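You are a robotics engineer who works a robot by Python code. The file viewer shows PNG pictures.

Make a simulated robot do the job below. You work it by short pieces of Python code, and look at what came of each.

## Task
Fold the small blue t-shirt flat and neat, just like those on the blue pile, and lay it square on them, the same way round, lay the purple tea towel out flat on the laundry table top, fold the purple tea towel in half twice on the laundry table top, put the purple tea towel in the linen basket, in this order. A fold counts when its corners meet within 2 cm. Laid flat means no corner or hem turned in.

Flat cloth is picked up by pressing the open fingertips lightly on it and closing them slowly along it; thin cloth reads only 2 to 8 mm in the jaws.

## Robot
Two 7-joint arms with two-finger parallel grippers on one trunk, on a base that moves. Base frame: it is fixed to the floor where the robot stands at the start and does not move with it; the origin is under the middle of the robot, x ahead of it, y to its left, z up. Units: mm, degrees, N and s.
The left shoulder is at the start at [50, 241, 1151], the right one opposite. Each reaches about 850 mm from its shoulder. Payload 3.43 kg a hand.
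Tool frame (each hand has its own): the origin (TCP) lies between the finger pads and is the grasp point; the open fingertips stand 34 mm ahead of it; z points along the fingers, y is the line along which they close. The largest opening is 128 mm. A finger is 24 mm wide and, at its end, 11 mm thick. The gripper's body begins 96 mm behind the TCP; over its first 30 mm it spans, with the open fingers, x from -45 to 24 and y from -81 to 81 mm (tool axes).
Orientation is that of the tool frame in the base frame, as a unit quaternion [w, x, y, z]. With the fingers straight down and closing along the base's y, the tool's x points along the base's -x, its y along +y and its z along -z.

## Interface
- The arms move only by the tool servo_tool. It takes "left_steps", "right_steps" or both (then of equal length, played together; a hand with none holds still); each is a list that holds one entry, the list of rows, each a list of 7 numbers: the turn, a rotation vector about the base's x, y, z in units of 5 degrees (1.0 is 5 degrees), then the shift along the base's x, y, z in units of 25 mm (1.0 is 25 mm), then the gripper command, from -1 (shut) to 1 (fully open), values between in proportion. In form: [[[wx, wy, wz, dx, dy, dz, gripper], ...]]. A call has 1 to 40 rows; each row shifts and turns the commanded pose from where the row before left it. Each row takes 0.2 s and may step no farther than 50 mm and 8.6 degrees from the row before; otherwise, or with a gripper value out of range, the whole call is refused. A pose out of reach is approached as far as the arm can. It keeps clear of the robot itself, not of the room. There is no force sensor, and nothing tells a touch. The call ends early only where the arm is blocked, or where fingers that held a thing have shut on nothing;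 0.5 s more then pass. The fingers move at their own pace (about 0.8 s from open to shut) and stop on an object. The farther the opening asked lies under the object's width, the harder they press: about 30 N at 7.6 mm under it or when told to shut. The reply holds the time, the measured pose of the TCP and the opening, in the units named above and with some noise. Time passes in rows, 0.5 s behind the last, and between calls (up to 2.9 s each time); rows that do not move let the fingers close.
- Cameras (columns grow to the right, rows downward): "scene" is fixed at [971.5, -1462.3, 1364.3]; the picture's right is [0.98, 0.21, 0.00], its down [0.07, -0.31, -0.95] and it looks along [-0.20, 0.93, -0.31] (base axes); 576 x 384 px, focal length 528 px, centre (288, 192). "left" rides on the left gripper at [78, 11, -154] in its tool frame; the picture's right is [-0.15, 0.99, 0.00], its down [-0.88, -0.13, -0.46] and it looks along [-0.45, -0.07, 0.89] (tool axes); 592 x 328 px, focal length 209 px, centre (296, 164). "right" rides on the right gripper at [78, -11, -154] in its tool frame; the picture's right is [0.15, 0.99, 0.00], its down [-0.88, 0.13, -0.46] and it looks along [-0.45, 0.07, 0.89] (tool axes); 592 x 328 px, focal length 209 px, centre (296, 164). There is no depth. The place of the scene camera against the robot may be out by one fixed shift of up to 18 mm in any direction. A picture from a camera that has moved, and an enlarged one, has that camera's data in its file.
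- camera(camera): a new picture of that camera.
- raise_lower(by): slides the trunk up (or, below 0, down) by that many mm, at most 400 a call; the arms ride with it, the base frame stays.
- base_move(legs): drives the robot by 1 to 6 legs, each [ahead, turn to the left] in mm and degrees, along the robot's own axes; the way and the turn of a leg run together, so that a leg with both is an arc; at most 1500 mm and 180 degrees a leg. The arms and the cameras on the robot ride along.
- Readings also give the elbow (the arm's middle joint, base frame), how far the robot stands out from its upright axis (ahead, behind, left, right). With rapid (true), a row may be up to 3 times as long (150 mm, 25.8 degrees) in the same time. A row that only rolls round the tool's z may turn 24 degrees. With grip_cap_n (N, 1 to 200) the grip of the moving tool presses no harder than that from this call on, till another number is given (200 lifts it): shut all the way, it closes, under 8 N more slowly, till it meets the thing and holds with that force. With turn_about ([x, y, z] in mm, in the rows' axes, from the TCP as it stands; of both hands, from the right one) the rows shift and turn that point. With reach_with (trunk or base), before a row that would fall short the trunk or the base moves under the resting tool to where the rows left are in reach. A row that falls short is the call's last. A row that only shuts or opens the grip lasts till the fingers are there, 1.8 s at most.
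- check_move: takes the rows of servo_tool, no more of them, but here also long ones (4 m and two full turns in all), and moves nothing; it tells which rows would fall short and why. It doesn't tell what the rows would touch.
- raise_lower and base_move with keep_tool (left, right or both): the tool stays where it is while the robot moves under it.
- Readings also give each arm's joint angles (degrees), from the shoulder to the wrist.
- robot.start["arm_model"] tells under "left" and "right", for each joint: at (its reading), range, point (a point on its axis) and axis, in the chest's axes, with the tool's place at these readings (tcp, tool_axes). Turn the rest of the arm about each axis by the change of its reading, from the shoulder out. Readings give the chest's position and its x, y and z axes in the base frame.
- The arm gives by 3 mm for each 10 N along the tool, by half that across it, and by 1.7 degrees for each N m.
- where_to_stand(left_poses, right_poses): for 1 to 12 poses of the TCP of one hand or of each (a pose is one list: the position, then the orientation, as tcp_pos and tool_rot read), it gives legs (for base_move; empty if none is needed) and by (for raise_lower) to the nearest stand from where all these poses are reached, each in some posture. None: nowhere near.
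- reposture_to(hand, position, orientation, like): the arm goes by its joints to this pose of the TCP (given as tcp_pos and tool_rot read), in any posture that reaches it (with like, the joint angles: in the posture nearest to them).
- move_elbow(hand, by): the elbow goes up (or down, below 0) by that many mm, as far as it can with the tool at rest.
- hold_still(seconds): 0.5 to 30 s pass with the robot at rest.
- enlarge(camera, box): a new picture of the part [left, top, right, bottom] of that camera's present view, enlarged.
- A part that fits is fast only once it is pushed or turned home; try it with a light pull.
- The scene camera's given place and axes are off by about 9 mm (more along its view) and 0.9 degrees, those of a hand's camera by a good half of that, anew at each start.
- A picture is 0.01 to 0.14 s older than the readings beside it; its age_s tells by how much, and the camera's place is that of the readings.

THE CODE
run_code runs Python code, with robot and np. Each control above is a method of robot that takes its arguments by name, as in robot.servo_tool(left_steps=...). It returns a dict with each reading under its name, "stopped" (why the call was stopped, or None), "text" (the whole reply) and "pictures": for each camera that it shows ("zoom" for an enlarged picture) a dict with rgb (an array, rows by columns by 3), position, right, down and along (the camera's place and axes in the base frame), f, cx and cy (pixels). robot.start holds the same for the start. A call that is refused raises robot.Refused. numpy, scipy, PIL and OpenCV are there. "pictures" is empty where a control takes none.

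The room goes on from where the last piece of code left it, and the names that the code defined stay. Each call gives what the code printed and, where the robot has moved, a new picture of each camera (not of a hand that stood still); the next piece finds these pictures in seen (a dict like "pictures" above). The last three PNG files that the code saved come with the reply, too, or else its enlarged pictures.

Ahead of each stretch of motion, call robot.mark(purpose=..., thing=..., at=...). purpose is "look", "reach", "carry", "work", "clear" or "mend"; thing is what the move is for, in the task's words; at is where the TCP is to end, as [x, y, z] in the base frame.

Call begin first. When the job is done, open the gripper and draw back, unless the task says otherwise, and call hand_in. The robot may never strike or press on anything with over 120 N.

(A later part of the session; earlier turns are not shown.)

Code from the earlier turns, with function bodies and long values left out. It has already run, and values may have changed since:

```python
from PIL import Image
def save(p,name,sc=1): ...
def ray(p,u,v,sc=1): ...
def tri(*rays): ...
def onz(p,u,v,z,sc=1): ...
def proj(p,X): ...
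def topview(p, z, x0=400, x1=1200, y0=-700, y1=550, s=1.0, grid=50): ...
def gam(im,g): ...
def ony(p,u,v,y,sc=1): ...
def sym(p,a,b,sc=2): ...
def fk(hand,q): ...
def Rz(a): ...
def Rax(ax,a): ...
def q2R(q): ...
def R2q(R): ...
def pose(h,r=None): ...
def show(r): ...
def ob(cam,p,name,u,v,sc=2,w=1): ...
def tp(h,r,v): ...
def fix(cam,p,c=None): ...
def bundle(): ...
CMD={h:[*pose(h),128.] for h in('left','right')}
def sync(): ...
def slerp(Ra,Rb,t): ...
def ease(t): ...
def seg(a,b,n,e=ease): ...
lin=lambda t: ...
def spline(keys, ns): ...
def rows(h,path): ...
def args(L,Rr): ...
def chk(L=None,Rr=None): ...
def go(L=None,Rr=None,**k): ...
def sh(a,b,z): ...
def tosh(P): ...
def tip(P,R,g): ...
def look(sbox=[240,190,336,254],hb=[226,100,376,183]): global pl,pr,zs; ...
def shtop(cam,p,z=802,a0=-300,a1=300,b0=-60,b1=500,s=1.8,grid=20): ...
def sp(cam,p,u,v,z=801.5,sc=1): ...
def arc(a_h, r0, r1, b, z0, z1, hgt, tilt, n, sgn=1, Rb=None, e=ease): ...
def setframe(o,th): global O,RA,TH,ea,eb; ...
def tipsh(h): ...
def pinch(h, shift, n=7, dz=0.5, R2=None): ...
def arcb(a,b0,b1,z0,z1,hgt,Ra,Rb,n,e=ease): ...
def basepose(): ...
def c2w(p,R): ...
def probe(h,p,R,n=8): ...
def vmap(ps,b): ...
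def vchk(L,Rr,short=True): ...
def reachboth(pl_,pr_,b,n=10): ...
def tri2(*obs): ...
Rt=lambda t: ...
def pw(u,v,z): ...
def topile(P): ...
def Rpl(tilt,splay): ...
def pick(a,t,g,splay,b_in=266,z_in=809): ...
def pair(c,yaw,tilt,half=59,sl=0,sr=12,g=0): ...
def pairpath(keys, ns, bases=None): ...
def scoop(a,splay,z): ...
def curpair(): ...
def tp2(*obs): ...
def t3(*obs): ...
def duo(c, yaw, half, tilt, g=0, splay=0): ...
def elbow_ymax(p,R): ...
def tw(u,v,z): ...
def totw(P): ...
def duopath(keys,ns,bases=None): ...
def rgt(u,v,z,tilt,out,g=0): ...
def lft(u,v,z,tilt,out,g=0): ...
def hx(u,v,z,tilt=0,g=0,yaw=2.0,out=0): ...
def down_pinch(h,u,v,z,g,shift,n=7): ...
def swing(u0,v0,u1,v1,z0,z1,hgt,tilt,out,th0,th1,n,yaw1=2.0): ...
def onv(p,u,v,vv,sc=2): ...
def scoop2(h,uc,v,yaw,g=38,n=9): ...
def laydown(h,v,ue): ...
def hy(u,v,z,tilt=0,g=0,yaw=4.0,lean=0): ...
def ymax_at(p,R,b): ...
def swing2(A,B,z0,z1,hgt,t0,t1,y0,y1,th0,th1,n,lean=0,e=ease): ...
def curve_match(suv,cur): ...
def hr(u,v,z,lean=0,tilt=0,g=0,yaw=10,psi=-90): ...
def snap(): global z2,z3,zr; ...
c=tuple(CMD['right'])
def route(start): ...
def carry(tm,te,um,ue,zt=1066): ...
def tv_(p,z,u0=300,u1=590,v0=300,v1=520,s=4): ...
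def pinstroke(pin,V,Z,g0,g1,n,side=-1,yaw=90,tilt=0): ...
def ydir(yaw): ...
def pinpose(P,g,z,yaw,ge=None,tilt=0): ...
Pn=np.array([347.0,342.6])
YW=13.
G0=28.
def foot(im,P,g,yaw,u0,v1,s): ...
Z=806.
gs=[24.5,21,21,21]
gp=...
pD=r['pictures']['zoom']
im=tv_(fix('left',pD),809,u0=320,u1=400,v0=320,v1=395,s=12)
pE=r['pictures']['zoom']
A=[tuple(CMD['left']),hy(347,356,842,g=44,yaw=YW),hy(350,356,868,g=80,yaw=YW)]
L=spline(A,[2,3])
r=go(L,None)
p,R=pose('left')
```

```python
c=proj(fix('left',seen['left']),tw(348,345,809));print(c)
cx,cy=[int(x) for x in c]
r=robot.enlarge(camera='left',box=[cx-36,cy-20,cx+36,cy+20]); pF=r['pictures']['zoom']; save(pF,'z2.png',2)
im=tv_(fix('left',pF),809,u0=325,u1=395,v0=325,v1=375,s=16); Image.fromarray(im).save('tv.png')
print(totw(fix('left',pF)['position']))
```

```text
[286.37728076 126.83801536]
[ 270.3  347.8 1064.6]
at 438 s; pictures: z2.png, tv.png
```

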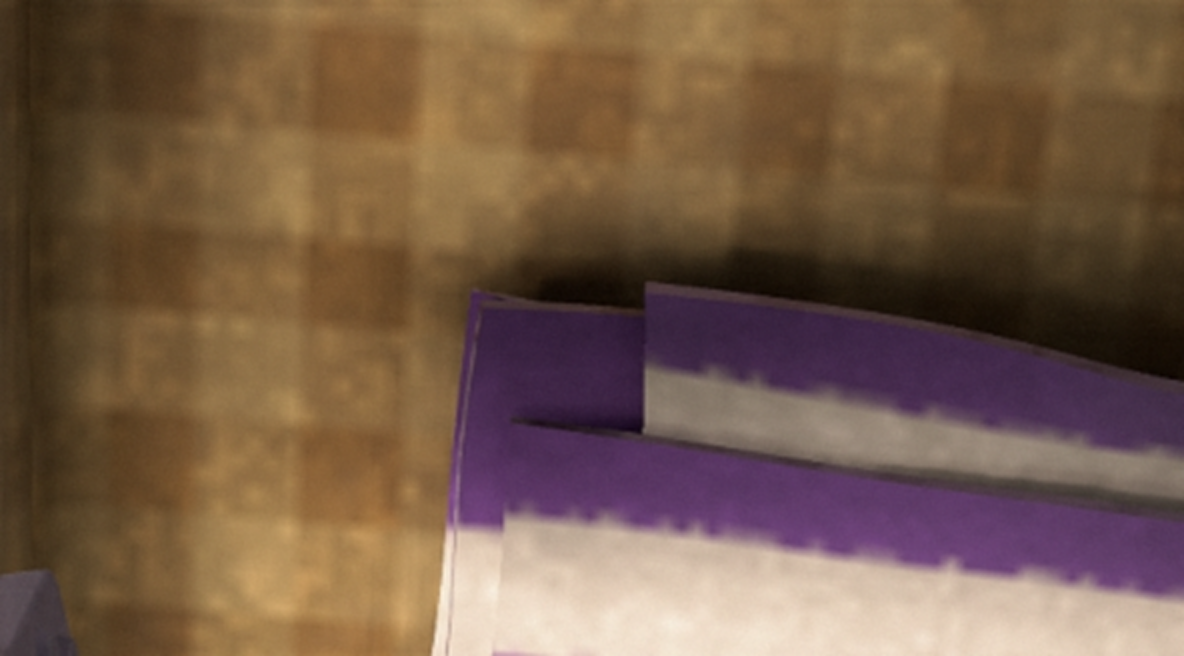

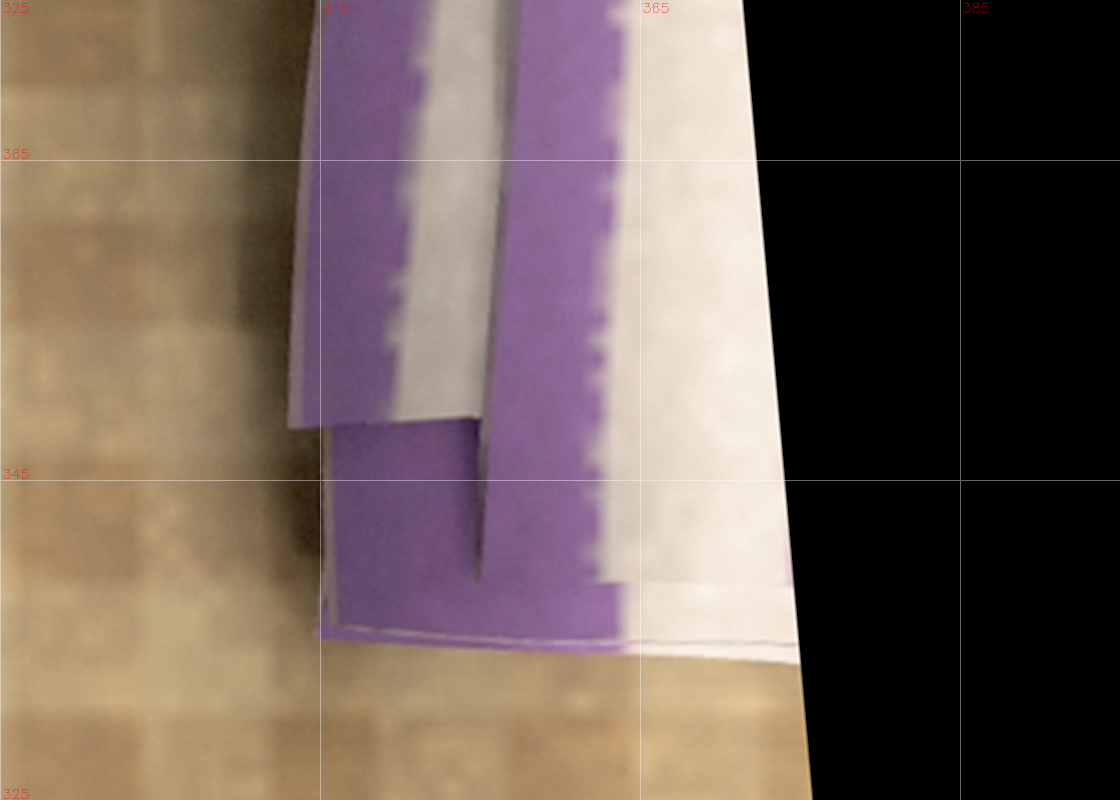

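```python
A=[tuple(CMD['left']),hy(335,310,905,g=115,yaw=YW-3),hy(300,215,945,g=128,yaw=YW-10)]
L=spline(A,[3,5])
print(vchk(L,None),[elbow_ymax(p,R) for p,R,g in L])
```

```text
every row is in reach [376, 376, 375, 374, 373, 371, 368, 364]
at 438 s; pictures: scene
```

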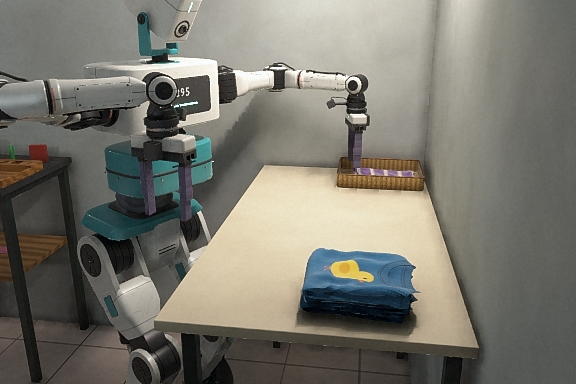

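```python
robot.mark(purpose='clear',thing='purple tea towel',at=[float(x) for x in L[-1][0]])
r=go(L,None)
pl=robot.camera(camera='left')['pictures']['left']
c=proj(fix('left',pl),tw(348,345,809));print(c)
cx,cy=[int(x) for x in c]
r=robot.enlarge(camera='left',box=[cx-36,cy-20,cx+36,cy+20]); pG=r['pictures']['zoom']; save(pG,'z2.png',2)
im=tv_(fix('left',pG),809,u0=325,u1=395,v0=325,v1=375,s=16); Image.fromarray(im).save('tv.png')
print(totw(fix('left',pG)['position']))
r=robot.enlarge(camera='scene',box=[280,140,460,340]); save(r['pictures']['zoom'],'zs.png',2)
```

```text
stopped: None clock 440.4 base [283.0, -113.8, -25.7] chest [283.1, -113.5, 1150.2]
left [780.9 158.4 980.2] z [ 0.    0.01 -1.  ] y [-0.12  0.99  0.01] gap 125.8 q [98, 93, -85, 115, 95, -102, 55] elb [569.0, 361.0, 1152.0]
right [ 495.6 -475.4  978.5] z [-0. -0. -1.] y [ 0.98 -0.2  -0.  ] gap 79.9 q [110, 60, -99, 128, -77, 91, -38] elb [257.0, -657.0, 1205.0]
 err left [ 0.1 -0.5  1.2] [ 0.6 -0.2  0.2]
[373.25325786 135.75846454]
[ 219.6  218.9 1141.6]
at 440 s; pictures: scene, left, z2.png, tv.png, zs.png
```

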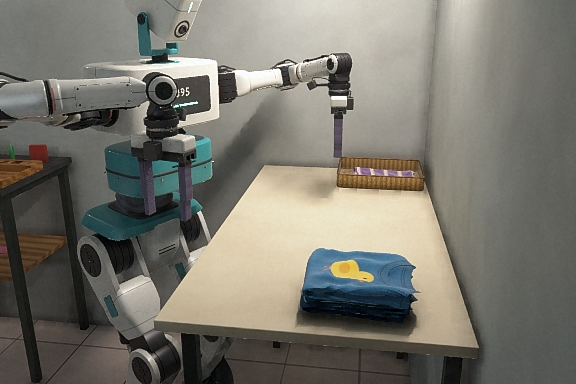

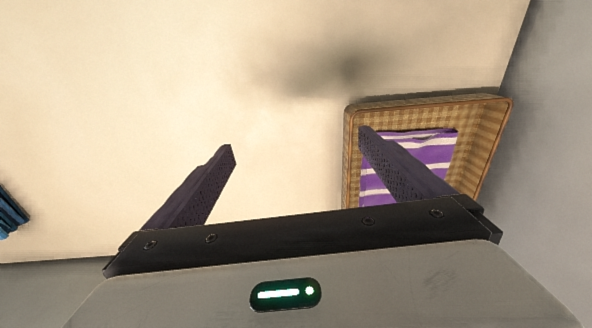

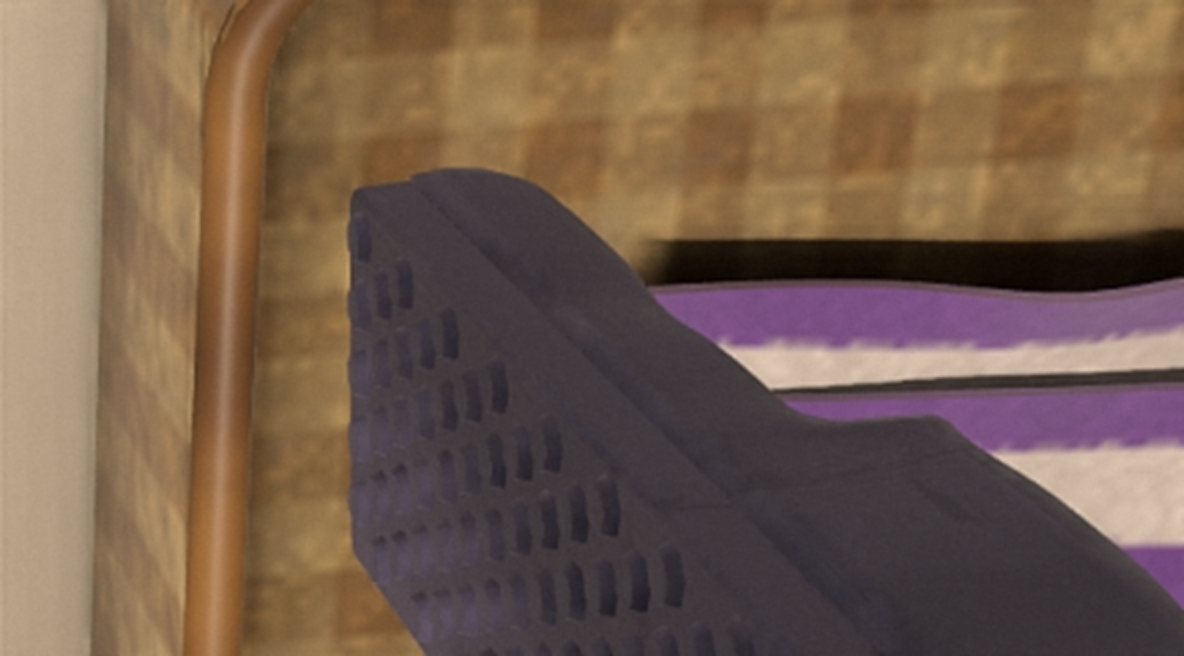

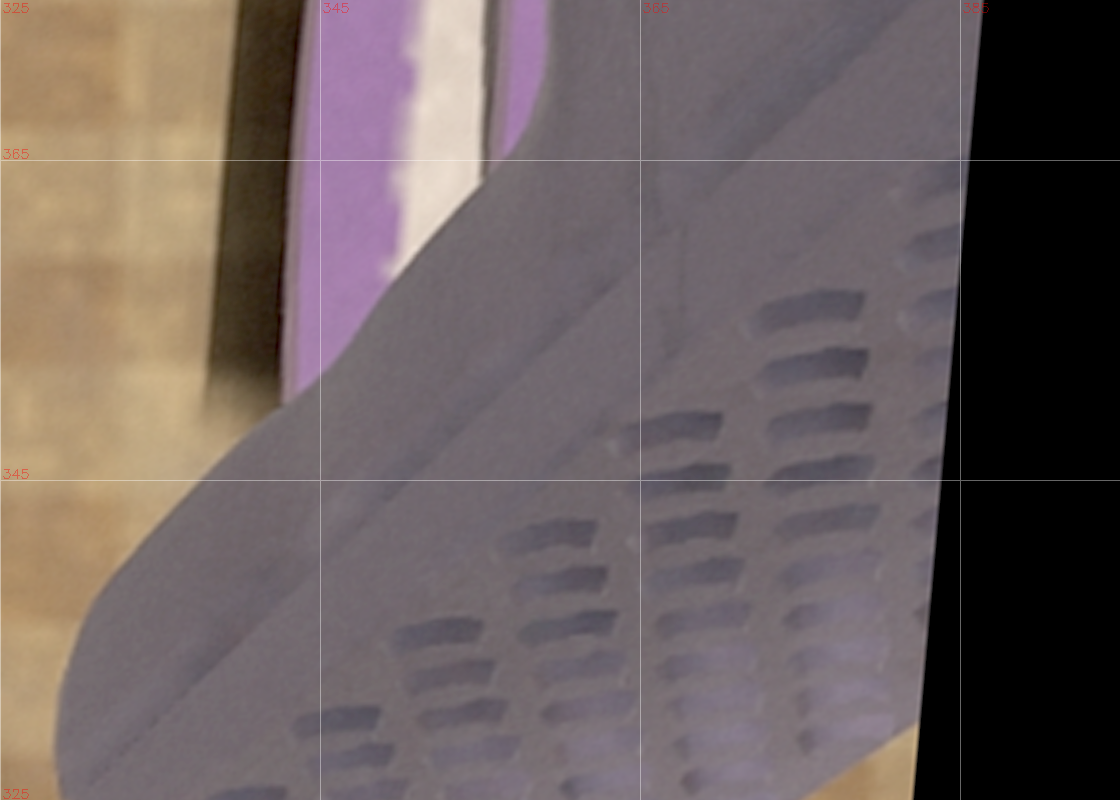

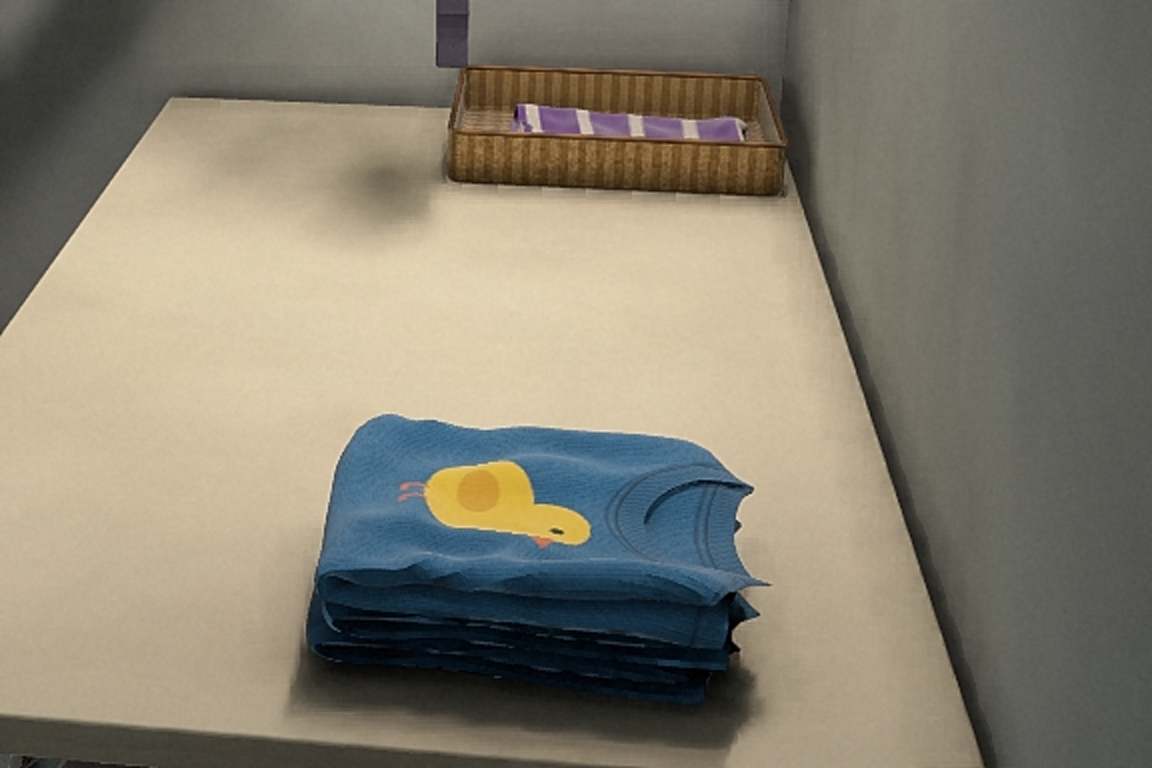

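Request:
hand_in()

```text
Handed in.
```

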